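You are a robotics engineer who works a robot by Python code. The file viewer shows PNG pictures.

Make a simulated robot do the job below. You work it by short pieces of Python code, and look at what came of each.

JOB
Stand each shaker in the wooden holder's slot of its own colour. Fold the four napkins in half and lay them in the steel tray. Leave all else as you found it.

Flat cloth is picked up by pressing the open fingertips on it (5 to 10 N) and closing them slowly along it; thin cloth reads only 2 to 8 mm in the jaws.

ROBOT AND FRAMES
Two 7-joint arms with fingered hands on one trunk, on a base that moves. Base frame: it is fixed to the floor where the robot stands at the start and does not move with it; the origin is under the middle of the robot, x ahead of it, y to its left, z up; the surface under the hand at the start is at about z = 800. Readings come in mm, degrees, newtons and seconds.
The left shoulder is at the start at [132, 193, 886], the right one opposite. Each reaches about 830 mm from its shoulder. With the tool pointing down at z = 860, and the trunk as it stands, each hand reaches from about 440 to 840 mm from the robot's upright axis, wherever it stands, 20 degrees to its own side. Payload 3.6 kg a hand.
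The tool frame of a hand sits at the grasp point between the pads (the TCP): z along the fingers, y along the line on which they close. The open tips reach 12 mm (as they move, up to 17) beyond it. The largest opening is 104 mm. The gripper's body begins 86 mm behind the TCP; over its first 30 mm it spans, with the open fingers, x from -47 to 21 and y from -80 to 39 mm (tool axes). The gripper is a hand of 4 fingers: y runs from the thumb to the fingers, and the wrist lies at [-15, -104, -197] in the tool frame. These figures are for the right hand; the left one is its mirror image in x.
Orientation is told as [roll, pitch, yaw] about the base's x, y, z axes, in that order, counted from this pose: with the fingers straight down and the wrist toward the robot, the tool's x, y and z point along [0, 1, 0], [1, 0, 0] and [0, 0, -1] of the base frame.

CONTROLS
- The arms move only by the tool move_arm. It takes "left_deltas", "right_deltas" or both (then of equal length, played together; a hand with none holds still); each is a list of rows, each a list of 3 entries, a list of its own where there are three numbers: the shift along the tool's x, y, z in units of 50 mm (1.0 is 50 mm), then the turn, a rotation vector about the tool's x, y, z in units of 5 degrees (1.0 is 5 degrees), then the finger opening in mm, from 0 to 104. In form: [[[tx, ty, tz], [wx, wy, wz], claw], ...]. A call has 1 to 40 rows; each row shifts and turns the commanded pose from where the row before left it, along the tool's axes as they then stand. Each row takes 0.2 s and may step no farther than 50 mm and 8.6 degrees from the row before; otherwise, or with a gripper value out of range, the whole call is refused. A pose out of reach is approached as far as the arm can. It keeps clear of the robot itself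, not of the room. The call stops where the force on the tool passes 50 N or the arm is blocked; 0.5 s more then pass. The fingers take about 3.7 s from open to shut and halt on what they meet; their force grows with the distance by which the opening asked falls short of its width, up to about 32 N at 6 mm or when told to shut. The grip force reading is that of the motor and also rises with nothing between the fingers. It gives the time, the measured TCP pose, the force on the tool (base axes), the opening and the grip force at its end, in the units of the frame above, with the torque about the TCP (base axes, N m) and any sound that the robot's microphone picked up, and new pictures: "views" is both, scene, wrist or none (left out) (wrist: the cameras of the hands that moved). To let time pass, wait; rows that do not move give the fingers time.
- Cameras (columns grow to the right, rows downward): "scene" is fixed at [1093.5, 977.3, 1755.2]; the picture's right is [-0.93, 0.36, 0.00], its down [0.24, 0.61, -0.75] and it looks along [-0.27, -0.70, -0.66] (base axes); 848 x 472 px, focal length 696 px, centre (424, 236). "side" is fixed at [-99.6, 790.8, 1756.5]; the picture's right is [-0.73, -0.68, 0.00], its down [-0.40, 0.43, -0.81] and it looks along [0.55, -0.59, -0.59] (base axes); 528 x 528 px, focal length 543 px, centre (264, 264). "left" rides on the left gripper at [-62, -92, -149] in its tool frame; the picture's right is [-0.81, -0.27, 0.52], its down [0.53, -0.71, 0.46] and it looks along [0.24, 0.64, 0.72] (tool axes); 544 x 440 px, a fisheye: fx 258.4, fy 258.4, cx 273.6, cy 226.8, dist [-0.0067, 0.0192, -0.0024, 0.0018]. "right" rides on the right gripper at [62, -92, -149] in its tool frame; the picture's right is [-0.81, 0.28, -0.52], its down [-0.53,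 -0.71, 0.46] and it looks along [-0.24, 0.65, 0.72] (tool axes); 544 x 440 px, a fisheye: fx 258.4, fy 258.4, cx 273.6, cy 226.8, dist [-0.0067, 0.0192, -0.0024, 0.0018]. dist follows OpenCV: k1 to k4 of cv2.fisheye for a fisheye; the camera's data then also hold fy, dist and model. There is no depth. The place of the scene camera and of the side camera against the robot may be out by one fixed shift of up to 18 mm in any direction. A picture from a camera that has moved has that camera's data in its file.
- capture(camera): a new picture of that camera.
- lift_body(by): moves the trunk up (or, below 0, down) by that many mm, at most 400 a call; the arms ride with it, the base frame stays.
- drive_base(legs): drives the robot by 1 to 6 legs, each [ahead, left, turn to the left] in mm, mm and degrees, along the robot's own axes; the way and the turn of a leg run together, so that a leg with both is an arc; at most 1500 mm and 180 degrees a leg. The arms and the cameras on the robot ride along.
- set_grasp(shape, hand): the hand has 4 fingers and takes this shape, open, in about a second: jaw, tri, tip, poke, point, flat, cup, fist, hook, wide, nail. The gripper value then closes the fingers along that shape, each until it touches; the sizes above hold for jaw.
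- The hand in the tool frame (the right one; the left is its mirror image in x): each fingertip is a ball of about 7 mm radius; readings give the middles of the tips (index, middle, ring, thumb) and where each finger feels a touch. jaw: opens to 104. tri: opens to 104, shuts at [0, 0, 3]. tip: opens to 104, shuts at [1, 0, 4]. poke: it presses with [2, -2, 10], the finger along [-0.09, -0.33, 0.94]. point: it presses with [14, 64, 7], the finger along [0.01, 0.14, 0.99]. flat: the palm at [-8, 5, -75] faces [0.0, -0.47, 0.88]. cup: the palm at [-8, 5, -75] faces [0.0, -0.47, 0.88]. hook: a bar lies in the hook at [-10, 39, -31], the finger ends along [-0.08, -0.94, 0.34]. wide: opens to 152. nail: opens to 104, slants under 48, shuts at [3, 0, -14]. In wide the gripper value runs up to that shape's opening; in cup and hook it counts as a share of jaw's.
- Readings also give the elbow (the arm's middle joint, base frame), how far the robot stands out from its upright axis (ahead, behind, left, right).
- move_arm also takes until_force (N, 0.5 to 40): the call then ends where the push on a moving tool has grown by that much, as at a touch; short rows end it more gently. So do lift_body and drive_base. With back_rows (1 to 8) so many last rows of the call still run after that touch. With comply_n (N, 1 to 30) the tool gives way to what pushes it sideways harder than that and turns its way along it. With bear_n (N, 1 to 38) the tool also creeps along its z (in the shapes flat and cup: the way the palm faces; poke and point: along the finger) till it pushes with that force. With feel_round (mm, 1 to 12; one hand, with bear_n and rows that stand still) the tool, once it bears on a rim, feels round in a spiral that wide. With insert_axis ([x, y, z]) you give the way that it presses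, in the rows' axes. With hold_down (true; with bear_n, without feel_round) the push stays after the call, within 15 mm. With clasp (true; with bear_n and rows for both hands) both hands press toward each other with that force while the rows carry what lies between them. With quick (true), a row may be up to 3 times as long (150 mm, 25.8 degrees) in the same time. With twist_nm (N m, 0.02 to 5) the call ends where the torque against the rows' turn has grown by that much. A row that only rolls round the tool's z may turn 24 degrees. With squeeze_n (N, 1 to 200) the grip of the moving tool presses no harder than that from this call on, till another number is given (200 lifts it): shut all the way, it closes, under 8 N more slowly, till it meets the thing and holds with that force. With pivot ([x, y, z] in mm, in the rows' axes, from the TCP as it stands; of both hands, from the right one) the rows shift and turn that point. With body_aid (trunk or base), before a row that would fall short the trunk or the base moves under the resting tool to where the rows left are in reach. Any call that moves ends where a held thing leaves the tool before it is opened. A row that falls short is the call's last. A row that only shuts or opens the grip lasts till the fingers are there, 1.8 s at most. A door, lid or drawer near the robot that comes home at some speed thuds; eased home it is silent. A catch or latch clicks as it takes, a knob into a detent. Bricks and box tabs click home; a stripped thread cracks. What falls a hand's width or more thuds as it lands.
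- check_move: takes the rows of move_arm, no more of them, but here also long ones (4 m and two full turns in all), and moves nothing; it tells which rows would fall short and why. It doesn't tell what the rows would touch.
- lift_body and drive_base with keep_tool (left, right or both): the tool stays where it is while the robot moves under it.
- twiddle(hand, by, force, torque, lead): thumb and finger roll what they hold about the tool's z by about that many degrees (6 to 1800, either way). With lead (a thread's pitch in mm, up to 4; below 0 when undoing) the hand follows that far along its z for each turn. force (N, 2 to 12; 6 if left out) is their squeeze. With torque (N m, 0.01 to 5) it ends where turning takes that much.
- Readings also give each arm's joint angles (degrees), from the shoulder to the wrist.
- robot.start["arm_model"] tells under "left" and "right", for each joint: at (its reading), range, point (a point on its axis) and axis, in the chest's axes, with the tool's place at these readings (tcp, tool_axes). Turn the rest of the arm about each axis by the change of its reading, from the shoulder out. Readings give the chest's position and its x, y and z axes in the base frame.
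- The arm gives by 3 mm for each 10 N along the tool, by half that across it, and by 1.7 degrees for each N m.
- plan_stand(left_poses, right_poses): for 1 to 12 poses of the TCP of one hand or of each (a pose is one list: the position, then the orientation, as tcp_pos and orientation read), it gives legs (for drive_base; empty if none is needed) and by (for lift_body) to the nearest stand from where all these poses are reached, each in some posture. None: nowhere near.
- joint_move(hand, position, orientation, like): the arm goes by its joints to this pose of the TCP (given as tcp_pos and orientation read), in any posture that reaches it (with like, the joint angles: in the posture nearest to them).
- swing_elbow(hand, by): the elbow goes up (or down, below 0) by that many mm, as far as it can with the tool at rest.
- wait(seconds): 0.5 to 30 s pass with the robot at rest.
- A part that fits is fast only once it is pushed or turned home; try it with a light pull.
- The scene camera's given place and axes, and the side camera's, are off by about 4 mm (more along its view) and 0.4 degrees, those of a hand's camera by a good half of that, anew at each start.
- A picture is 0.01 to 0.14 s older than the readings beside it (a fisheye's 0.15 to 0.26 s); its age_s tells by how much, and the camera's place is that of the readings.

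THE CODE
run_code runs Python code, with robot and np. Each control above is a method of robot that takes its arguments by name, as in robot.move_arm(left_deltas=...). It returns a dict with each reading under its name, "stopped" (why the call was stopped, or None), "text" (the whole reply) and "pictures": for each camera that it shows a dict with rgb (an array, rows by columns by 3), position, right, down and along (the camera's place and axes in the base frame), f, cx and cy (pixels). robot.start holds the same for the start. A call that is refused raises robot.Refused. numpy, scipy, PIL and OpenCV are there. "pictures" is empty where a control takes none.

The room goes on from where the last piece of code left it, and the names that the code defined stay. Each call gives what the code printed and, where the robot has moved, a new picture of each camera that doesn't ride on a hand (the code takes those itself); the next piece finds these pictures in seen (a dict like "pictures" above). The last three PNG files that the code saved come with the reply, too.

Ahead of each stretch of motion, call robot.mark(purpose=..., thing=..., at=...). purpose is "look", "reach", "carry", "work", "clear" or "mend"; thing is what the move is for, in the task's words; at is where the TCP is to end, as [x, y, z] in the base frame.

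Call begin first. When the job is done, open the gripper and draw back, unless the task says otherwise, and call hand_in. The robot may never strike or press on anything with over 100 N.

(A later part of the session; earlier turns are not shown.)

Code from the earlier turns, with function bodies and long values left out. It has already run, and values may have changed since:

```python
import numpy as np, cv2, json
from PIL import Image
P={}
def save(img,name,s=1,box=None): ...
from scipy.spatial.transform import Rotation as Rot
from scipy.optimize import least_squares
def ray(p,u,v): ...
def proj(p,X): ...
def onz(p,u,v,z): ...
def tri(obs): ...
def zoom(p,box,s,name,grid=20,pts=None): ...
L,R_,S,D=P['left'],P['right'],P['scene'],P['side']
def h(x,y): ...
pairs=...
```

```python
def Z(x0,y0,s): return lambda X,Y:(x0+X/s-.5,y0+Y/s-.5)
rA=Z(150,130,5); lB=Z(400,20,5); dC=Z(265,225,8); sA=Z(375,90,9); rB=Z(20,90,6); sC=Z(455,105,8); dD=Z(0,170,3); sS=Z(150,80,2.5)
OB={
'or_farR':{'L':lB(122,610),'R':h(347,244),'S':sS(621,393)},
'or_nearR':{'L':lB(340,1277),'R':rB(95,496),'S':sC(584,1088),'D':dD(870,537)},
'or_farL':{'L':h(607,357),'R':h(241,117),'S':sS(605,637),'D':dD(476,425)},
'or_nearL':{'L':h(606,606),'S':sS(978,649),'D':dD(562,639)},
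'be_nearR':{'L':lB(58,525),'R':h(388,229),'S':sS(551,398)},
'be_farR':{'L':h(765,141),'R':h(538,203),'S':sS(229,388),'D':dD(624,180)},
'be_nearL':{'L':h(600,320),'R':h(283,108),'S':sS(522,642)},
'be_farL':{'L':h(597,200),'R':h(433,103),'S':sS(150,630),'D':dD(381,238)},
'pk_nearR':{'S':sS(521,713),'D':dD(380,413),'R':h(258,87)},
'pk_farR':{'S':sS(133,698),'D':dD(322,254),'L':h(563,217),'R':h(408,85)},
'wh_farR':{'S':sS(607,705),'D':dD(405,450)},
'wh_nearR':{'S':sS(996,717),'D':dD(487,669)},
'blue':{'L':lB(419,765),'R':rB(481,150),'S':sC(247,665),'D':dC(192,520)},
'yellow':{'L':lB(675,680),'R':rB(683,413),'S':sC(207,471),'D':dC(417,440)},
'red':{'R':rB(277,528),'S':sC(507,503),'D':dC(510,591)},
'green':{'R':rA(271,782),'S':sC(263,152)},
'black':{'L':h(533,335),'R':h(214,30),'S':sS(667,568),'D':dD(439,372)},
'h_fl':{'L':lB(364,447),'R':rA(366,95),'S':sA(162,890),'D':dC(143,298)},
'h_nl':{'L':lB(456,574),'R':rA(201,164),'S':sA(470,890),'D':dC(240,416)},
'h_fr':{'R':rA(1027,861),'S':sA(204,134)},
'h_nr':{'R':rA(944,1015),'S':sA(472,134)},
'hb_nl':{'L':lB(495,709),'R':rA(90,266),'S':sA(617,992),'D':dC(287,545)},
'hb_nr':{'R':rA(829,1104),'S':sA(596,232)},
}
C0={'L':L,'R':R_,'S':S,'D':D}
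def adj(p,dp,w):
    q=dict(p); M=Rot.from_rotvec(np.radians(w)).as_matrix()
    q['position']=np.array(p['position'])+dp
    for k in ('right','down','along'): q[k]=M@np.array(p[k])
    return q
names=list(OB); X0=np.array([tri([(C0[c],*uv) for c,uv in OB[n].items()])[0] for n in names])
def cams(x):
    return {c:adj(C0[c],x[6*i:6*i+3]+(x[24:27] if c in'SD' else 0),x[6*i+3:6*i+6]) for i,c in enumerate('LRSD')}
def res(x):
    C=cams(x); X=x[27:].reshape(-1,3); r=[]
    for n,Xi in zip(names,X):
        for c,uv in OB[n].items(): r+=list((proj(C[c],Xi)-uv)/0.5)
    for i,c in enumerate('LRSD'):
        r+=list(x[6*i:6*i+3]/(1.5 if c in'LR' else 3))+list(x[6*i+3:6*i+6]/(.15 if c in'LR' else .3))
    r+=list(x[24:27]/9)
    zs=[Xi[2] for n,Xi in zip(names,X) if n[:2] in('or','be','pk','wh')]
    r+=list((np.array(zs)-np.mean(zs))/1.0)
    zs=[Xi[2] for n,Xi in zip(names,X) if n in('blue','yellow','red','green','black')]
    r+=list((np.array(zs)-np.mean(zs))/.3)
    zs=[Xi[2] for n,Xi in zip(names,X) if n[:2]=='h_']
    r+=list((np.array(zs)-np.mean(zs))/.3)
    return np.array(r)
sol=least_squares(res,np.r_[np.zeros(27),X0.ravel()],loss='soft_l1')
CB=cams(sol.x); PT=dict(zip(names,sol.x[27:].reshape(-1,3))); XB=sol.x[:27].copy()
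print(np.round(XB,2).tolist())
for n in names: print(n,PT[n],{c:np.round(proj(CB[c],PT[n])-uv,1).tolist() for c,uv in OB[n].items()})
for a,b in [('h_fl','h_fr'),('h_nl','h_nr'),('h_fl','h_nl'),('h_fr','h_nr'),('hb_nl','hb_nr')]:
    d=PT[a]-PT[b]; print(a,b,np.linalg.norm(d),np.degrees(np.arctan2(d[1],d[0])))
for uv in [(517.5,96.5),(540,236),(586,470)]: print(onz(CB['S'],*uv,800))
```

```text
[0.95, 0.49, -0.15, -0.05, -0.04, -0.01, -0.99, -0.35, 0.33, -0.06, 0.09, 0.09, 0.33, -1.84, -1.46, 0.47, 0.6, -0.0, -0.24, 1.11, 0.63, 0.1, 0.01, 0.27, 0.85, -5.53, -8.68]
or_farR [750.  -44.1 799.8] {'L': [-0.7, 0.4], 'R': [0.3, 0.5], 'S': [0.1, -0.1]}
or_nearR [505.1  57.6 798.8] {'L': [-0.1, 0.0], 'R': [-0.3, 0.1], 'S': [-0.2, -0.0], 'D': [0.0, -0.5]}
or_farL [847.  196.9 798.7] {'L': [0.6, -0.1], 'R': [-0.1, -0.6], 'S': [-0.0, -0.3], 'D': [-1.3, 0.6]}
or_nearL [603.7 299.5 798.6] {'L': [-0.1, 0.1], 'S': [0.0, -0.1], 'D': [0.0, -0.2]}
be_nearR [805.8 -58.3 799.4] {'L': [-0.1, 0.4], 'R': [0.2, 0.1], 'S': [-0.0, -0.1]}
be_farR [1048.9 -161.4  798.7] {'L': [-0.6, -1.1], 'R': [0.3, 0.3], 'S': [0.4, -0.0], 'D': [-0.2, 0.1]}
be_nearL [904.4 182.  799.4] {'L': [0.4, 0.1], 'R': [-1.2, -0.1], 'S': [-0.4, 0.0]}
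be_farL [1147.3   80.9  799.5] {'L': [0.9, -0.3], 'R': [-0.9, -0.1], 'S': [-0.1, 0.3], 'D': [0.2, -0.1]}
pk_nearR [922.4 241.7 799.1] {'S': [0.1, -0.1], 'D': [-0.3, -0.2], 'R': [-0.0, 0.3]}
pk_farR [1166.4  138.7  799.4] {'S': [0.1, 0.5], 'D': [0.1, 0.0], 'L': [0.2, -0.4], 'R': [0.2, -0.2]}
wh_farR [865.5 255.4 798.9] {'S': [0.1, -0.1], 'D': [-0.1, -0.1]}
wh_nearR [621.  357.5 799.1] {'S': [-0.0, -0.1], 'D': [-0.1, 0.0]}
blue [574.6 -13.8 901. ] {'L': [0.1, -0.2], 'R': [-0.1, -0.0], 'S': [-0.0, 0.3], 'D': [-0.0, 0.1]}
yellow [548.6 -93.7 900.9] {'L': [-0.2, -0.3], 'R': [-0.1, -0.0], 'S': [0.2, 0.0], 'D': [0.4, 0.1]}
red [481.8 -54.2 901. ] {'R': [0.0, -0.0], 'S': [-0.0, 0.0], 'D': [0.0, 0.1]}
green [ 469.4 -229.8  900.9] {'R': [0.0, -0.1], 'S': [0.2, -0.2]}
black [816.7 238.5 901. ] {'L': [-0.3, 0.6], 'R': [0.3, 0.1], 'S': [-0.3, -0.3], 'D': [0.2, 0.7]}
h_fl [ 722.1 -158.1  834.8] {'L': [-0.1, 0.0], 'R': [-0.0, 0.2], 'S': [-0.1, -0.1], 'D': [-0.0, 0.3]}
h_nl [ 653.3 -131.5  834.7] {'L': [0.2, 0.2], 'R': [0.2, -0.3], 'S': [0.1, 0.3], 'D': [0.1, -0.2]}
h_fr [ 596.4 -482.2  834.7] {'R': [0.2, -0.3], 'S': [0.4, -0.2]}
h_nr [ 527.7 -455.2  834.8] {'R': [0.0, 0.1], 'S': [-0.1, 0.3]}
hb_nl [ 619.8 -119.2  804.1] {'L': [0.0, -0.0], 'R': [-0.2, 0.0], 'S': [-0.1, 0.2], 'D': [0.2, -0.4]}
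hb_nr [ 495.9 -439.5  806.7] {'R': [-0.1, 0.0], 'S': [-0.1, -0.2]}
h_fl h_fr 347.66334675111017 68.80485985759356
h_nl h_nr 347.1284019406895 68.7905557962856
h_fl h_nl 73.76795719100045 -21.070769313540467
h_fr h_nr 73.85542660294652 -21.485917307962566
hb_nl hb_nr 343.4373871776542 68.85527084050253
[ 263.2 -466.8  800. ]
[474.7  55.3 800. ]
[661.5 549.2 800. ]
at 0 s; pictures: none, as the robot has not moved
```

```python
TH=np.radians(-21.2); EU=np.array([np.cos(TH),np.sin(TH),0]); EV=np.array([-np.sin(TH),np.cos(TH),0]); EZ=np.array([0,0,1.])
def W(u,v,z): return u*EU+v*EV+z*EZ
def T(X): X=np.asarray(X,float); return np.array([X@EU,X@EV,X[2]])
def fix(p,c):
    i='LRSD'.index(c)
    if c in 'SD': return adj(p,XB[6*i:6*i+3]+XB[24:27],XB[6*i+3:6*i+6])
    p0=C0[c]; A0=np.array([p0['right'],p0['down'],p0['along']]).T; A=np.array([p['right'],p['down'],p['along']]).T
    M=A@A0.T
    return adj(p,M@XB[6*i:6*i+3],M@XB[6*i+3:6*i+6])
def ortho(p,z,ur,vr,s,name=None,grid=50,pts=None):
    us=np.arange(ur[1],ur[0],-1/s); vs=np.arange(vr[1],vr[0],-1/s)
    U,V=np.meshgrid(us,vs,indexing='ij')
    X=U[...,None]*EU+V[...,None]*EV+z*EZ
    uv=proj(p,X).astype(np.float32)
    im=cv2.remap(np.ascontiguousarray(p['rgb']),uv[...,0],uv[...,1],cv2.INTER_CUBIC)
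    if grid:
        for u in range(int(np.ceil(ur[0]/grid))*grid,ur[1],grid):
            Y=int((ur[1]-u)*s); cv2.line(im,(0,Y),(12,Y),(255,255,0),1); cv2.putText(im,str(u),(14,Y+4),0,.4,(255,255,0),1)
            for v in range(int(np.ceil(vr[0]/grid))*grid,vr[1],grid):
                cv2.circle(im,(int((vr[1]-v)*s),Y),1,(255,255,0),-1)
        for v in range(int(np.ceil(vr[0]/grid))*grid,vr[1],grid):
            Xp=int((vr[1]-v)*s); cv2.line(im,(Xp,0),(Xp,12),(255,255,0),1); cv2.putText(im,str(v),(Xp-12,24),0,.4,(255,255,0),1)
    if pts is not None:
        for q in pts: cv2.circle(im,(int((vr[1]-q[1])*s),int((ur[1]-q[0])*s)),3,(0,255,255),1)
    if name: Image.fromarray(im).save(name)
    return im
for n in names: print(n,T(PT[n]))
ortho(CB['S'],799,(380,1150),(-400,950),1,'a.png')
ortho(CB['D'],799,(380,1150),(-400,950),1,'b.png')
ortho(CB['R'],834.8,(600,780),(-280,140),3,'c.png',grid=20)
print('tray rim')
for nm,o in {'nl':[(CB['S'],*sS(580,315)),(CB['L'],*lB(226,452)),(CB['R'],*h(431,260))],'fl':[(CB['S'],*sS(186,308)),(CB['L'],*h(794,94)),(CB['R'],*h(601,217)),(CB['D'],*dD(667,121))],'fr':[(CB['S'],*sS(281,34)),(CB['D'],*dD(1016,42))],'nr':[(CB['S'],*sS(600,38)),(CB['R'],*rA(1122,922))]}.items():
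    X,e=tri(o); print(nm,T(X),e)
```

```text
or_farR [715.2 230.1 799.8]
or_nearR [450.  236.4 798.8]
or_farL [718.5 489.9 798.7]
or_nearL [454.5 497.6 798.6]
be_nearR [772.4 237.  799.4]
be_farR [1036.3  228.9  798.7]
be_nearL [777.4 496.7 799.4]
be_farL [1040.4  490.3  799.5]
pk_nearR [772.6 558.9 799.1]
pk_farR [1037.3  551.2  799.4]
wh_farR [714.6 551.1 798.9]
wh_nearR [449.7 557.9 799.1]
blue [540.7 194.9 901. ]
yellow [545.4 111.  900.9]
red [468.8 123.7 901. ]
green [520.8 -44.5 900.9]
black [675.2 517.7 901. ]
h_fl [730.4 113.8 834.8]
h_nl [656.6 113.6 834.7]
h_fr [ 730.4 -233.9  834.7]
h_nr [ 656.6 -233.5  834.8]
hb_nl [621.  113.  804.1]
hb_nr [ 621.3 -230.5  806.7]
tray rim
nl [753.9 162.8 828.3] [[-1.2, -0.6], [0.7, 0.3], [-1.3, -0.2]]
fl [1082.5  158.7  829.1] [[-0.1, -1.2], [-0.5, 0.3], [-0.1, 0.5], [-0.1, 0.2]]
fr [1083.  -291.7  825.8] [[0.2, 0.8], [0.2, -0.5]]
nr [ 753.2 -289.1  829.6] [[-0.0, 0.0], [0.1, 0.1]]
at 0 s; pictures: a.png, b.png, c.png
```

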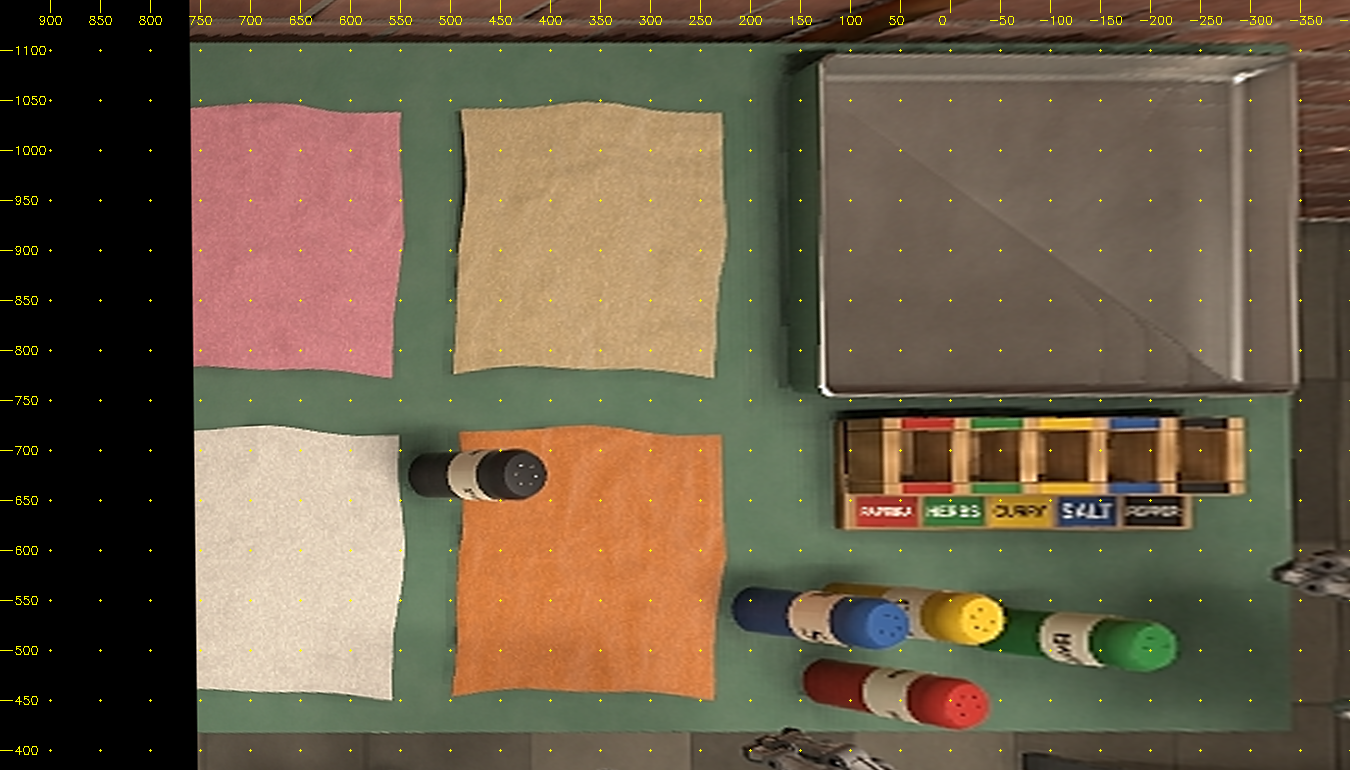

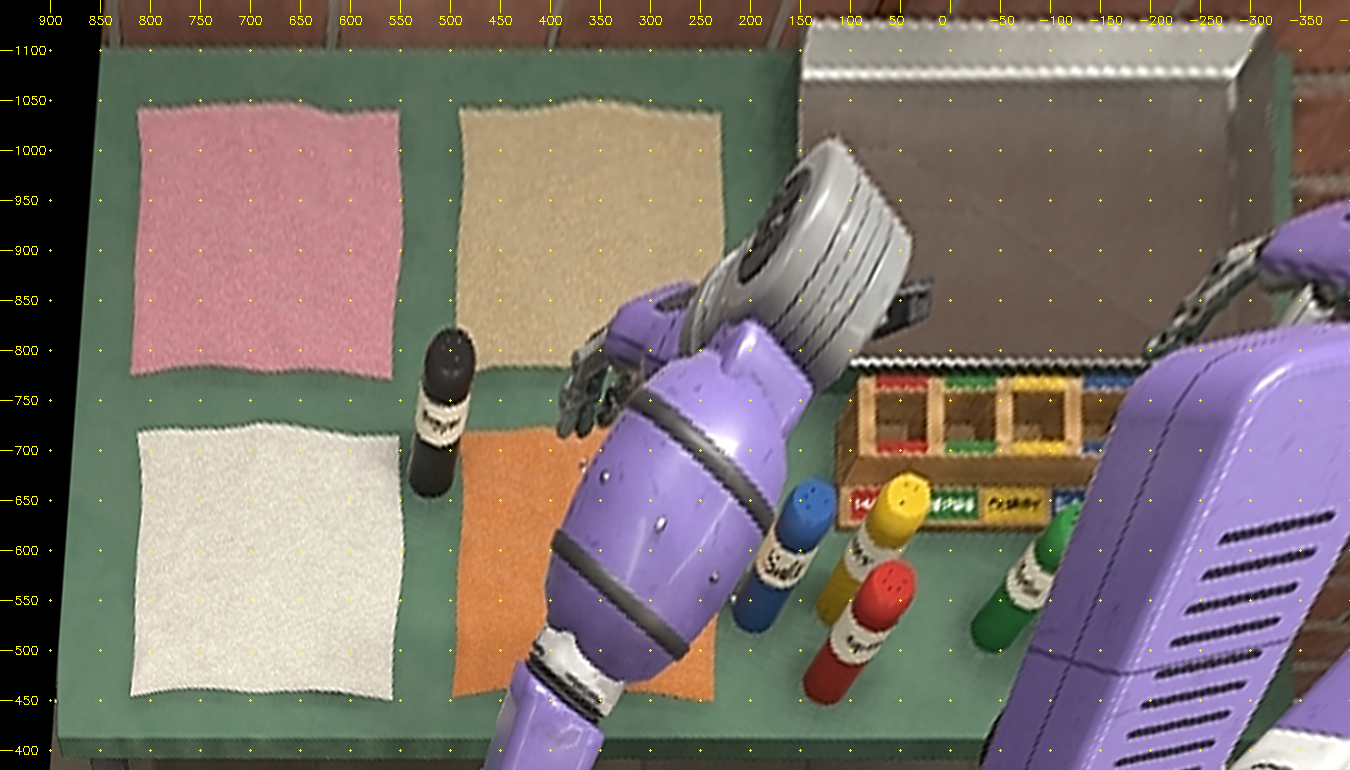

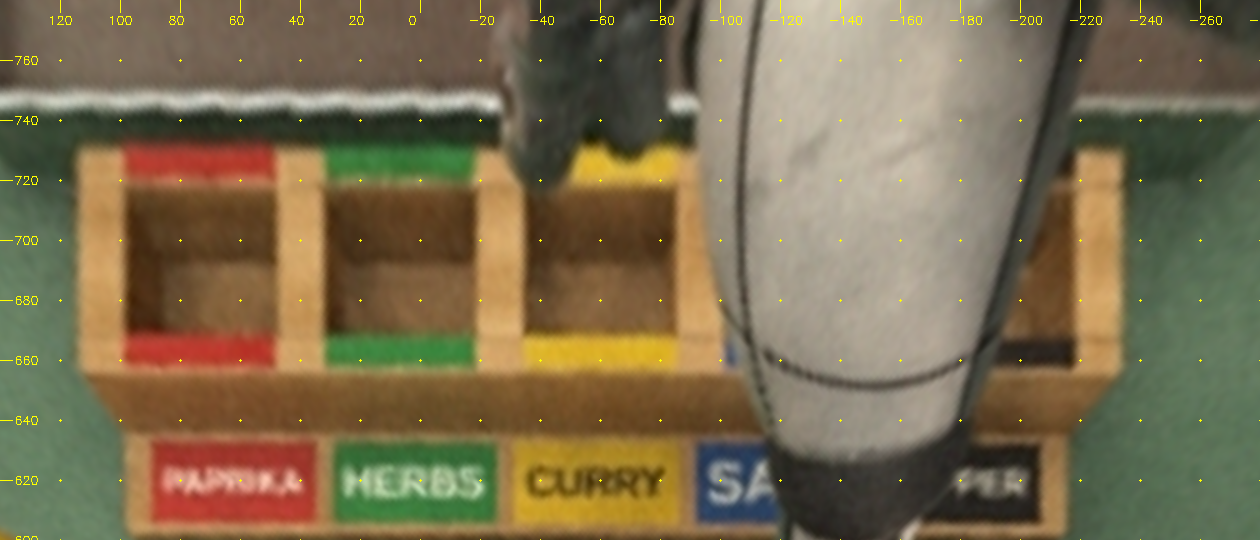

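```python
R0=np.array([[0,1,0],[1,0,0],[0,0,-1.]])
def RM(o): return Rot.from_euler('xyz',o,degrees=True).as_matrix()@R0
def OR(M): return Rot.from_matrix(M@R0.T).as_euler('xyz',degrees=True)
def RT(yaw=0,pitch=0,roll=0): # in table axes
    return RM([roll,pitch,yaw-21.2])
SH={k:T(PT[k]) for k in('red','green','yellow','blue','black')}
SL={k:np.array([693.5,v]) for k,v in zip(('red','green','yellow','blue','black'),(73.2,6.6,-60,-126.6,-193.2))}
def circ(c,r,z,n=48): return np.array([W(c[0]+r*np.cos(a),c[1]+r*np.sin(a),z) for a in np.linspace(0,2*np.pi,n,endpoint=False)])
pts=np.vstack([circ(SH[k],22.5,z,24) for k in('red','yellow','blue','green') for z in(799,890)])
zoom(CB['R'],(30,90,240,335),5,'a.png',0,proj(CB['R'],pts))
def pose(u,v,z,yaw=0,pitch=0): return list(W(u,v,z))+list(OR(RT(yaw,pitch)))
for k in SH:
    for hand in('left','right'):
        for yaw in(-20,0,20):
            ps=[pose(*SH[k][:2],875,yaw),pose(*SH[k][:2],990,yaw),pose(*SL[k],880,yaw),pose(*SL[k],990,yaw)]
            r=robot.plan_stand(**{hand+'_poses':ps}); print(k,hand,yaw,r.get('legs'),r.get('by'))
print(r)
```

```text
red left -20 [[75.0, -150.0, 0.0]] 100.0
red left 0 [[75.0, -75.0, 0.0], [0.0, 0.0, -15.0]] 0.0
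red left 20 [[75.0, -225.0, 0.0]] 0.0
red right -20 [[0.0, 0.0, 15.0]] 100.0
red right 0 [[0.0, 0.0, 15.0]] 100.0
red right 20 [[0.0, 0.0, 15.0]] 100.0
green left -20 [[75.0, -75.0, 0.0], [0.0, 0.0, -15.0]] 100.0
green left 0 [[150.0, -75.0, 0.0]] 200.0
green left 20 [[150.0, -75.0, 0.0]] 200.0
green right -20 [[75.0, 0.0, 0.0]] 0.0
green right 0 [] 100.0
green right 20 [] 100.0
yellow left -20 [[150.0, -150.0, 0.0]] 0.0
yellow left 0 [[75.0, -150.0, 0.0], [0.0, 0.0, -15.0]] 0.0
yellow left 20 [[75.0, -225.0, 0.0]] 100.0
yellow right -20 [] 100.0
yellow right 0 [] 100.0
yellow right 20 [] 100.0
blue left -20 [[150.0, -150.0, 0.0]] 100.0
blue left 0 [[150.0, -150.0, 0.0]] 100.0
blue left 20 [[150.0, -150.0, 0.0]] 200.0
blue right -20 [] 100.0
blue right 0 [] 100.0
blue right 20 [] 100.0
black left -20 [[225.0, -75.0, 0.0], [0.0, 0.0, -15.0]] 200.0
black left 0 [[225.0, -150.0, 0.0]] 200.0
black left 20 [[225.0, -150.0, 0.0], [0.0, 0.0, -15.0]] 100.0
black right -20 [[300.0, 225.0, 0.0]] 100.0
black right 0 [[300.0, 150.0, 0.0]] 100.0
black right 20 [[300.0, 150.0, 0.0]] 100.0
{'stopped': None, 'text': 'legs: [[300.0, 150.0, 0.0]]\nby: 100.0', 'legs': [[300.0, 150.0, 0.0]], 'by': 100.0, 'pictures': {}}
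at 0 s; pictures: scene, side, a.png
```

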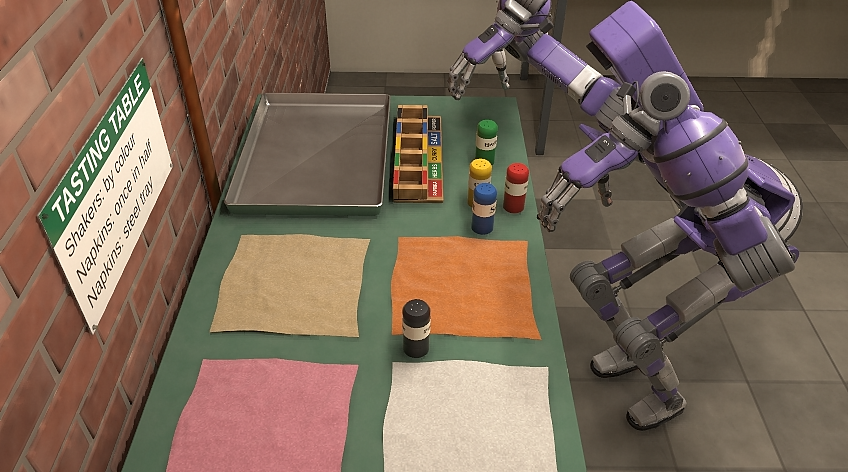

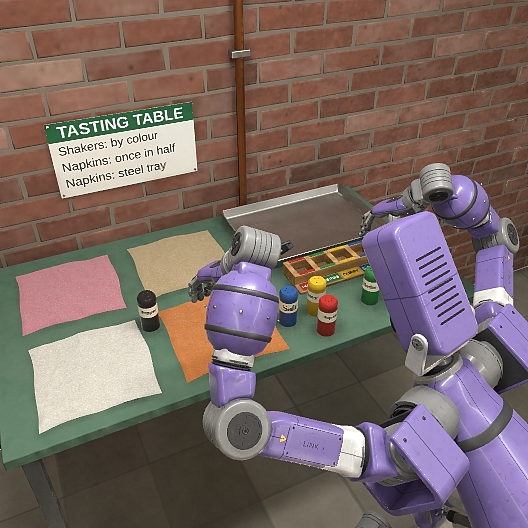

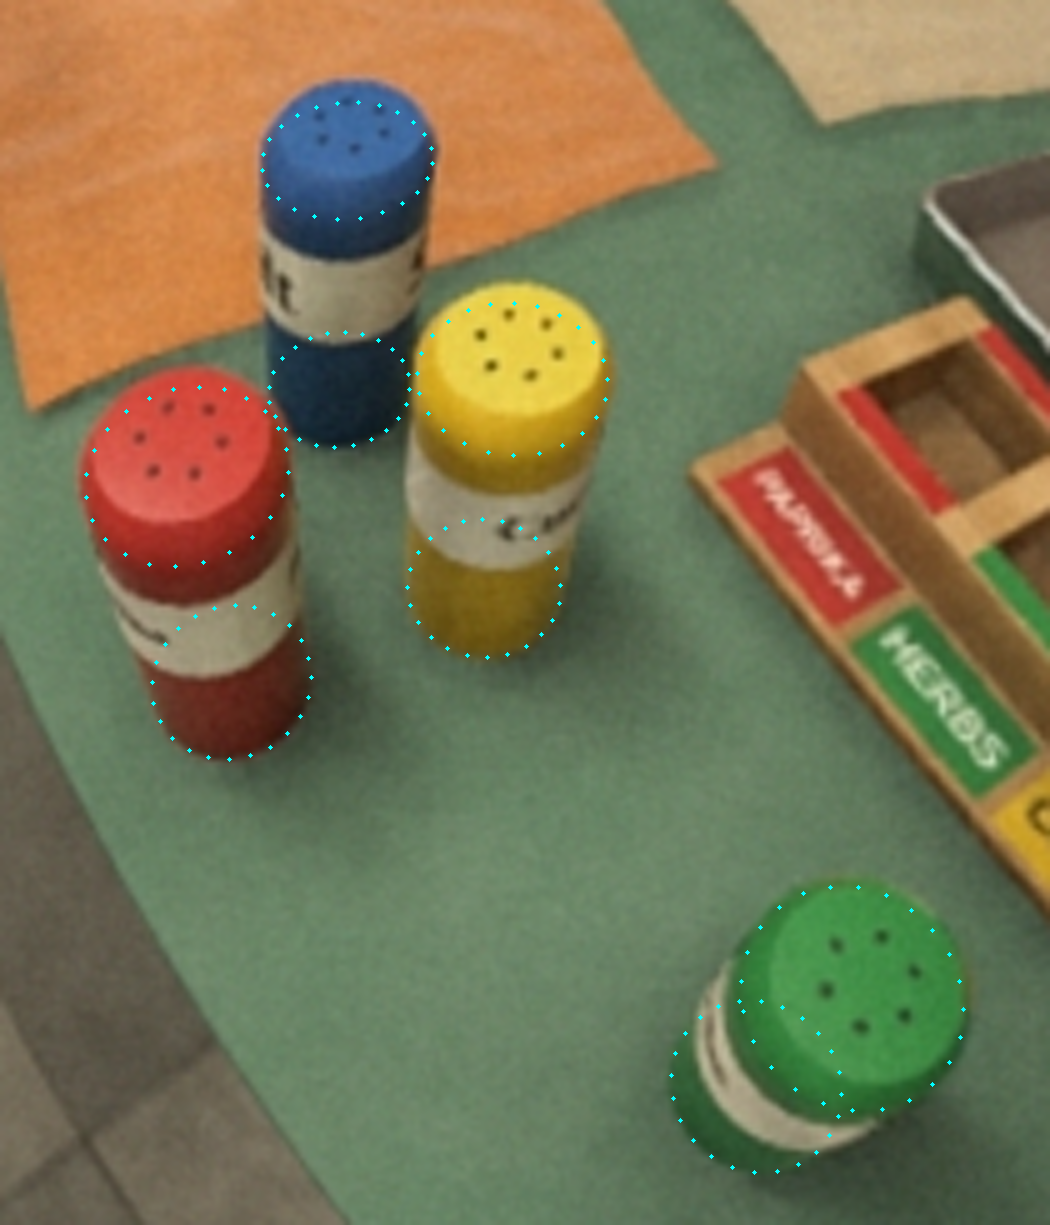

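```python
AM=robot.start['arm_model']
def fk(hand,q,cp,CA):
    m=AM[hand]; Rr=np.eye(3); t=np.zeros(3); pts=[]
    for i in range(7):
        a=np.array(m['axis'][i]); p=np.array(m['point'][i]); pts.append(Rr@p+t)
        Ri=Rot.from_rotvec(a/np.linalg.norm(a)*np.radians(q[i]-m['at'][i])).as_matrix()
        t=Rr@(p-Ri@p)+t; Rr=Rr@Ri
    X=Rr@np.array(m['tcp'])+t; M=Rr@np.array(m['tool_axes']).T
    return CA@X+cp, CA@M, np.array(pts)@CA.T+cp
st=robot.start
cp0=np.array(st['chest position']); CA0=np.array(st['chest axes']).T
for hd in('left','right'):
    X,M,pp=fk(hd,st[hd+'_joint angles'],cp0,CA0); print(X,OR(M)); print(pp); print((pp-X)@M)
def q2(ps): 
    r=robot.plan_stand(**ps); return r.get('legs'),r.get('by')
for u in(586,850,908,980):
  for vc,nm in((-20,'tray'),(362,'mid'),(685,'left')):
    ps={'left_poses':[pose(u,vc+85,812),pose(u,vc+85,1000)],'right_poses':[pose(u,vc-85,812),pose(u,vc-85,1000)]}
    legs,by=q2(ps)
    if legs is None: print(u,nm,None); continue
    s=np.sum(legs,0) if len(legs) else np.zeros(3)
    print(u,nm,legs,by,T([s[0],s[1],0]),s[2]+21.2)
```

```text
[ 532.6  233.2 1028.4] [0.  0.3 0.1]
[[ 132.3  124.6  886.2]
 [ 132.3  192.6  886.2]
 [ 184.8  263.2  918.2]
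 [ 318.   410.4 1013.9]
 [ 365.1  372.6 1089.4]
 [ 429.1  248.  1226.1]
 [ 462.   248.  1182.1]]
[[-107.7 -399.9  143.9]
 [ -39.7 -399.8  143.9]
 [  30.7 -347.3  111.7]
 [ 177.7 -214.2   15.5]
 [ 139.8 -167.5  -60.2]
 [  15.1 -104.4 -197.2]
 [  15.   -71.3 -153.3]]
[ 471.5 -259.   975.1] [ 0.1 -0.1 -0. ]
[[ 132.3 -124.6  886.2]
 [ 132.3 -192.6  886.2]
 [ 167.5 -276.9  906.8]
 [ 264.  -462.   977.2]
 [ 307.6 -415.2 1049.7]
 [ 366.8 -274.4 1172.1]
 [ 400.  -274.3 1128.3]]
[[ 134.3 -339.4   88.5]
 [  66.3 -339.4   88.4]
 [ -18.  -304.1   67.8]
 [-203.  -207.5   -2.8]
 [-156.1 -163.8  -75.1]
 [ -15.  -104.4 -197.2]
 [ -15.   -71.3 -153.4]]
586 tray [[0.0, -75.0, 0.0]] 100.0 [ 27.1 -69.9   0. ] 21.2
586 mid [[75.0, 75.0, 0.0]] 100.0 [42.8 97.   0. ] 21.2
586 left [[300.0, 225.0, 0.0]] 100.0 [198.3 318.3   0. ] 21.2
850 tray [[300.0, -75.0, 0.0]] 200.0 [306.8  38.6   0. ] 21.2
850 mid [[375.0, 75.0, 0.0]] 100.0 [322.5 205.5   0. ] 21.2
850 left [[450.0, 300.0, 0.0]] 100.0 [311.1 442.4   0. ] 21.2
908 tray [[300.0, -150.0, 0.0]] 200.0 [333.9 -31.4   0. ] 21.2
908 mid [[375.0, 0.0, 0.0]] 200.0 [349.6 135.6   0. ] 21.2
908 left [[525.0, 225.0, 0.0]] 300.0 [408.1 399.6   0. ] 21.2
980 tray [[375.0, -75.0, 0.0], [0.0, 0.0, -15.0]] 200.0 [376.7  65.7   0. ] 6.199999999999999
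980 mid [[450.0, 150.0, 0.0], [0.0, 0.0, -15.0]] 200.0 [365.3 302.6   0. ] 6.199999999999999
980 left [[525.0, 375.0, 0.0], [0.0, 0.0, -15.0]] 200.0 [353.9 539.5   0. ] 6.199999999999999
at 0 s; pictures: scene, side
```

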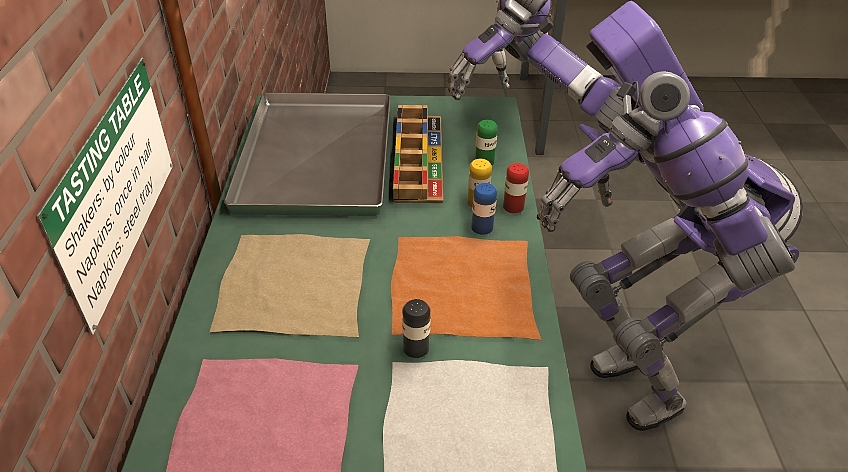

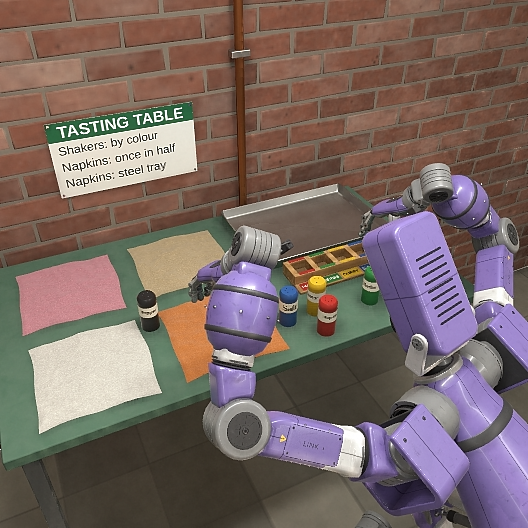

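```python
ST=dict(robot.start)
def cur(hd): return np.array(ST[hd+'_tcp_pos'],float),RM(ST[hd+'_orientation'])
def rows_from(p0,M0,seq):
    rows=[]
    for p,M,g in seq:
        t=M0.T@(np.asarray(p)-p0)/50; w=Rot.from_matrix(M0.T@M).as_rotvec(degrees=True)/5
        rows.append([[float(a) for a in t],[float(a) for a in w],float(g)]); p0=np.asarray(p,float); M0=M
    return rows
p0,M0=cur('right')
for z in(812,880,1000):
    seq=[(np.array([x,-190,z]),RM([0,0,0]),60) for x in range(500,920,30)]
    r=robot.check_move(right_deltas=rows_from(p0,M0,seq)); print(z,r['text'])
for x in(600,700,750,800,850,900):
    for z in(812,1000):
        print(x,z,q2({'right_poses':[[x,-190,z,0,0,0]]}),q2({'right_poses':[[x,-85,z,0,0,0]],'left_poses':[[x,85,z,0,0,0]]}))
```

```text
812 right hand would fall short: row 12, 13, 14 (row 12: joint 7 at its end (1 is at the shoulder); short by 3.0 mm and 0.0 degrees; no clear posture reaches the last pose from here; it does with the base 200.0 mm ahead and 0.0 to the left; with body_aid the robot looks for a place from which the rows are in reach)
right fingertips at the last pose, as now bent (base frame): [[948.0, -184.0, 809.0], [949.0, -201.0, 808.0], [949.0, -218.0, 812.0], [831.0, -190.0, 810.0]]
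880 right hand would fall short: row 12, 13, 14 (row 12: joint 7 at its end (1 is at the shoulder); short by 21.0 mm and 0.0 degrees; no clear posture reaches the last pose from here; it does with the base 200.0 mm ahead and 0.0 to the left; with body_aid the robot looks for a place from which the rows are in reach)
right fingertips at the last pose, as now bent (base frame): [[948.0, -184.0, 877.0], [949.0, -201.0, 876.0], [949.0, -218.0, 880.0], [831.0, -190.0, 878.0]]
1000 right hand would fall short: row 10, 11, 12, 13, 14 (row 10: joint 7 at its end (1 is at the shoulder); short by 17.0 mm and 0.0 degrees; no clear posture reaches the last pose from here; it does with the base 200.0 mm ahead and 0.0 to the left; with body_aid the robot looks for a place from which the rows are in reach)
right fingertips at the last pose, as now bent (base frame): [[948.0, -184.0, 997.0], [949.0, -201.0, 996.0], [949.0, -218.0, 1000.0], [831.0, -190.0, 998.0]]
600 812 ([], 0.0) ([], 0.0)
600 1000 ([], 0.0) ([], 100.0)
700 812 ([], 0.0) ([[75.0, 0.0, 0.0]], 0.0)
700 1000 ([[75.0, 0.0, 0.0]], 100.0) ([[75.0, 0.0, 0.0]], 100.0)
750 812 ([[75.0, 0.0, 0.0]], 0.0) ([[75.0, 0.0, 0.0]], 0.0)
750 1000 ([[150.0, 0.0, 0.0]], 0.0) ([[150.0, 0.0, 0.0]], 100.0)
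800 812 ([[150.0, 0.0, 0.0]], 0.0) ([[150.0, 0.0, 0.0]], 0.0)
800 1000 ([[225.0, 75.0, 0.0]], 0.0) ([[150.0, 0.0, 0.0]], 200.0)
850 812 ([[150.0, 0.0, 0.0]], 0.0) ([[225.0, 75.0, 0.0]], 0.0)
850 1000 ([[225.0, 0.0, 0.0]], 100.0) ([[225.0, 0.0, 0.0]], 100.0)
900 812 ([[225.0, 75.0, 0.0]], 0.0) ([[225.0, 75.0, 0.0]], 0.0)
900 1000 ([[300.0, 0.0, 0.0]], 100.0) ([[300.0, 0.0, 0.0]], 100.0)
at 0 s; pictures: scene, side
```

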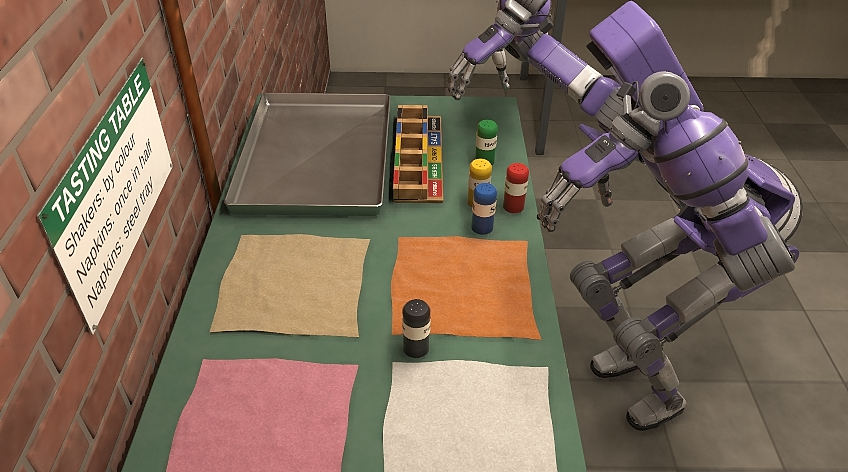

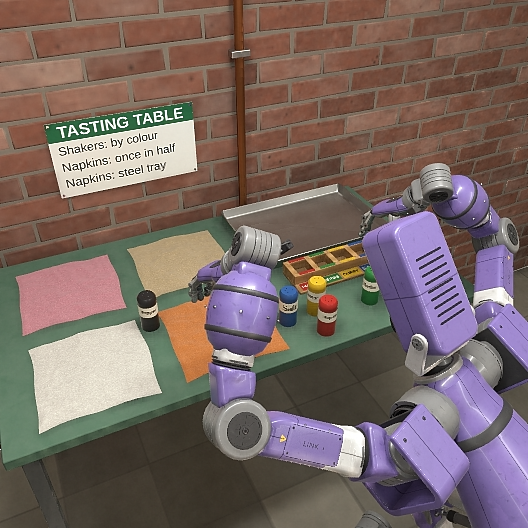

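```python
LOG=[]
def upd(r,show=True):
    for k,v in r.items():
        if k not in('pictures','text'): ST[k]=v
    LOG.append({k:v for k,v in r.items() if k!='pictures'})
    if show:
        print('t',r.get('time'),'stopped:',r['stopped'])
        for hd in('left','right'):
            if hd+'_tcp_pos' in r:
                o=np.array(r[hd+'_orientation']); 
                print(' ',hd,'T',T(r[hd+'_tcp_pos']),'rpy',o+[0,0,21.2],'w',r.get(hd+'_width'),'gf',r.get(hd+'_gripper_force'),'F',T(r[hd+'_contact_force']),'q',np.round(r[hd+'_joint angles']).astype(int).tolist(),'el',T(r[hd+'_elbow']))
    return r
robot.mark(purpose='reach',thing='green shaker',at=list(map(float,W(*SH['green'][:2],877))))
r=upd(robot.lift_body(by=140,keep_tool='both')); print(r['text'])
```

```text
t 2.6 stopped: None
  left T [ 412.8  410.4 1027.7] rpy [ 0.   0.2 21.5] w 103.7 gf 0.2 F [ 0.3 -0.1  0.2] q [142, 60, -73, 111, 80, -92, 50] el [  86.   513.9 1094. ]
  right T [533.8 -70.7 974.1] rpy [ 0.1  0.  21.2] w 103.7 gf 0.0 F [-0.1 -0.1  0. ] q [142, 75, -78, 128, -100, 86, -127] el [ 359.4 -381.9 1071. ]
time: 2.6
left_tcp_pos: [533.3, 233.3, 1027.7]
left_orientation: [0.0, 0.2, 0.3]
left_contact_force: [0.2, -0.2, 0.2]
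left_moment: [0.03, 0.04, 0.01]
left_width: 103.7
left_gripper_force: 0.2
left_shape: jaw
left_fingertips: [[-5.5, 57.3, 3.2], [10.5, 58.8, 4.0], [28.7, 60.0, -0.4], [0.1, -59.2, 2.1]]
left_joint angles: [142.3, 59.6, -73.4, 110.6, 79.9, -92.5, 49.5]
left_elbow: [266.0, 448.0, 1094.0]
right_tcp_pos: [472.1, -258.9, 974.1]
right_orientation: [0.1, 0.0, 0.0]
right_contact_force: [-0.1, -0.1, 0.0]
right_moment: [0.0, -0.01, 0.01]
right_width: 103.7
right_gripper_force: 0.0
right_shape: jaw
right_fingertips: [[6.6, 58.3, 2.6], [-10.9, 59.3, 4.2], [-28.7, 59.1, 0.4], [-0.4, -59.3, 2.3]]
right_joint angles: [141.9, 74.7, -78.2, 127.9, -99.7, 86.4, -127.1]
right_elbow: [197.0, -486.0, 1071.0]
trunk travel left (down, up): [-263.0, 273.0]
robot x, y, heading: [-0.6, 2.9, -0.1]
stands out: [610.0, 290.0, 520.0, 550.0]
chest position: [77.1, -0.0, 1047.4]
chest axes: [[0.8082, 0.0, -0.5889], [0.0, 1.0, 0.0], [0.5889, 0.0, 0.8082]]
at 3 s; pictures: scene, side
```

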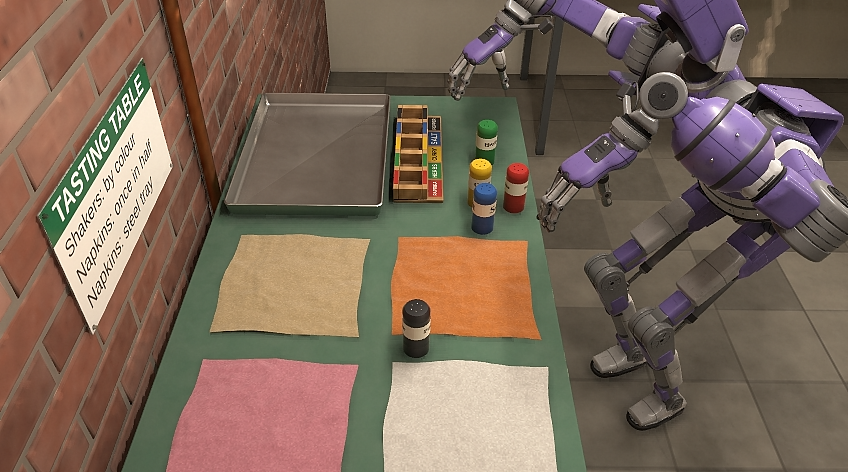

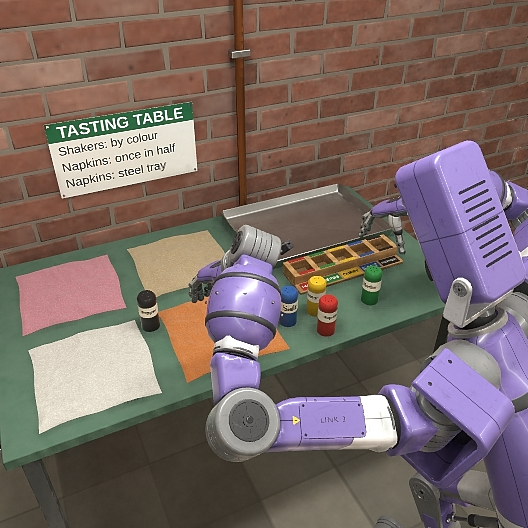

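```python
from scipy.spatial.transform import Slerp
from scipy.ndimage import gaussian_filter1d
def dense(p0,M0,g0,wps,blend=25):
    # wps: list of (pos,M,g). returns dense samples with rounded corners
    Ps=[p0]+[np.asarray(w[0],float) for w in wps]; Ms=[M0]+[w[1] for w in wps]; Gs=[g0]+[w[2] for w in wps]
    s=[0]
    for i in range(1,len(Ps)):
        a=np.degrees(Rot.from_matrix(Ms[i-1].T@Ms[i]).magnitude())
        s.append(s[-1]+max(np.linalg.norm(Ps[i]-Ps[i-1]),a*5.5,1e-3))
    s=np.array(s); n=max(int(s[-1]*2),8); ss=np.linspace(0,s[-1],n)
    Pd=np.stack([np.interp(ss,s,np.array(Ps)[:,k]) for k in range(3)],1)
    rv=np.array([Rot.from_matrix(M0.T@M).as_rotvec() for M in Ms]); Rd=np.stack([np.interp(ss,s,rv[:,k]) for k in range(3)],1)
    Gd=np.interp(ss,s,Gs)
    def sm(A):
        sg=blend/2/(s[-1]/n); m=min(int(4*sg)+1,n-1)
        if len(wps)<2 or blend<=0: return A
        E=np.vstack([2*A[0]-A[m:0:-1],A,2*A[-1]-A[-2:-m-2:-1]]); B=gaussian_filter1d(E,sg,axis=0,mode='nearest')[m:m+n]
        B[0]=A[0];B[-1]=A[-1]; return B
    return ss,sm(Pd),sm(Rd),Gd
def prof(Ltot,vmax,acc=500,vend=None,n=None):
    ta=min(vmax/acc,np.sqrt(Ltot/acc)); v=acc*ta; Tt=Ltot/v+ta
    if n is None: n=max(int(np.ceil(Tt/0.2)),1)
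    t=np.linspace(0,Tt,n+1)[1:]
    s=np.where(t<ta,.5*acc*t**2,np.where(t>Tt-ta,Ltot-.5*acc*(Tt-t)**2,.5*acc*ta**2+v*(t-ta)))
    return s/Ltot
def plan(hd,wps,vmax=200,blend=25,n=None,start=None,gnow=None,acc=500):
    p0,M0=cur(hd) if start is None else start
    g0=GC[hd]
    ss,Pd,Rd,Gd=dense(p0,M0,g0,wps,blend)
    f=prof(ss[-1],vmax,acc,n=n)*ss[-1]
    seq=[(np.array([np.interp(a,ss,Pd[:,k]) for k in range(3)]),M0@Rot.from_rotvec([np.interp(a,ss,Rd[:,k]) for k in range(3)]).as_matrix(),np.interp(a,ss,Gd) if gnow is None else gnow) for a in f]
    return rows_from(p0,M0,seq),seq
GC={'left':104,'right':104}
def wp(u,v,z,yaw=0,g=None,pitch=0,roll=0): return (W(u,v,z),RT(yaw,pitch,roll),g)
def go(vmax=200,blend=25,gnow=None,hold=0,show=True,acc=500,check=True,**kw):
    hs={h_:kw.pop(h_) for h_ in('left','right') if h_ in kw}
    for h_ in hs:
        g=GC[h_]; out=[]
        for w in hs[h_]:
            g=g if w[2] is None else w[2]; out.append((w[0],w[1],g))
        hs[h_]=out
    n=max(len(plan(h_,w,vmax,blend,acc=acc)[0]) for h_,w in hs.items())
    args={}
    for h_,w in hs.items():
        rows,seq=plan(h_,w,vmax,blend,n=n,gnow=gnow,acc=acc)
        rows+= [[[0,0,0],[0,0,0],rows[-1][2]]]*hold
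        args[h_+'_deltas']=rows
    if check:
        c=robot.check_move(**args)
        if 'fall short' in c['text'] and 'no row' not in c['text']:
            print('CHECK:',c['text']); raise RuntimeError('short')
    r=robot.move_arm(**args,**kw)
    for h_ in hs: GC[h_]=args[h_+'_deltas'][-1][2]
    return upd(r,show)
def chk(hd,wps):
    p0,M0=cur(hd); 
    r=robot.check_move(**{hd+'_deltas':rows_from(p0,M0,[(w[0],w[1],60) for w in wps])}); return r['text'].split('\n')[0]
for k in('green','yellow','red','blue'):
    for y1,y2 in((20,20),(40,20),(55,30),(0,0)):
        print(k,y1,y2,chk('right',[wp(*SH[k][:2],950,y1),wp(*SH[k][:2],877,y1),wp(*SH[k][:2],1000,y1),wp(*SL[k],1000,y2),wp(*SL[k],880,y2)]))
```

```text
green 20 20 every row is in reach
green 40 20 every row is in reach
green 55 30 every row is in reach
green 0 0 every row is in reach
yellow 20 20 every row is in reach
yellow 40 20 every row is in reach
yellow 55 30 every row is in reach
yellow 0 0 every row is in reach
red 20 20 every row is in reach
red 40 20 every row is in reach
red 55 30 every row is in reach
red 0 0 every row is in reach
blue 20 20 every row is in reach
blue 40 20 every row is in reach
blue 55 30 every row is in reach
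blue 0 0 every row is in reach
at 3 s; pictures: scene, side
```

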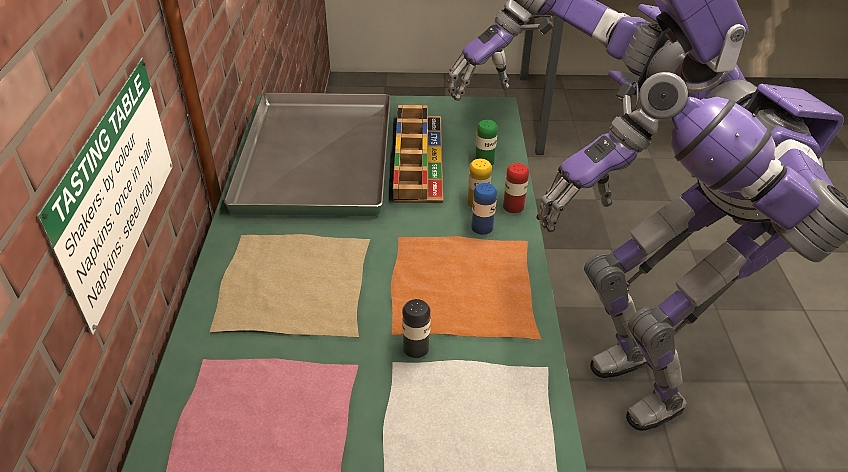

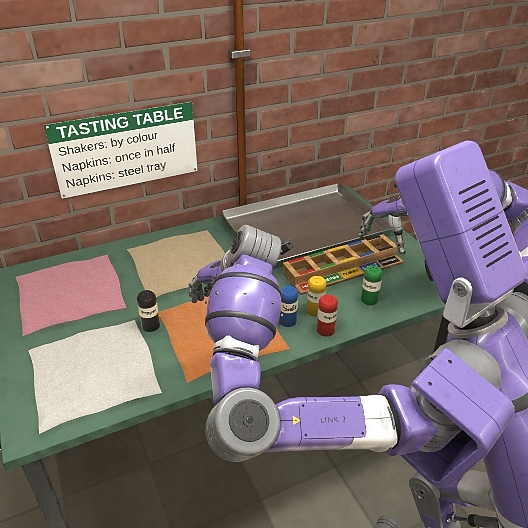

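```python
def tcp_for(hd,c,yaw,off=None):
    off=np.array([-2.5 if hd=='right' else 2.5,0,0]) if off is None else np.array([off[0],off[1],0])
    return (np.array([c[0],c[1],0])-T(RT(yaw)@off))[:2]
def cap(c):
    p=robot.capture(camera=c)['pictures'][c]
    return fix(p,{'left':'L','right':'R','scene':'S','side':'D'}[c])
c=tcp_for('right',SH['green'],21)
robot.mark(purpose='reach',thing='green shaker',at=list(map(float,W(*c,877))))
r=go(right=[wp(*c,940,21,74),wp(*c,877,21,70)],vmax=130,gnow=70)
print(r['right_fingertips'])
pr=cap('right')
zoom(pr,(100,100,444,440),3,'a.png',20,proj(pr,np.vstack([circ(SH['green'],22.5,z,24) for z in(799,890)])))
```

```text
t 4.3 stopped: None
  left T [ 412.7  410.3 1028.8] rpy [-0.1  0.2 21.4] w 103.7 gf 0.0 F [ 0.1 -0.1  0.2] q [142, 60, -73, 110, 80, -92, 50] el [  86.4  512.9 1095. ]
  right T [519.6 -41.8 877.6] rpy [ 0.1 -0.1 21.2] w 68.8 gf 0.0 F [-0.3  0.1  0.2] q [129, 74, -84, 136, -116, 78, -115] el [ 368.9 -376.  1044. ]
[[5.5, 41.8, 4.2], [-10.4, 42.0, 4.2], [-27.7, 42.9, 0.2], [-0.1, -42.5, 2.8]]
at 4 s; pictures: scene, side, a.png
```

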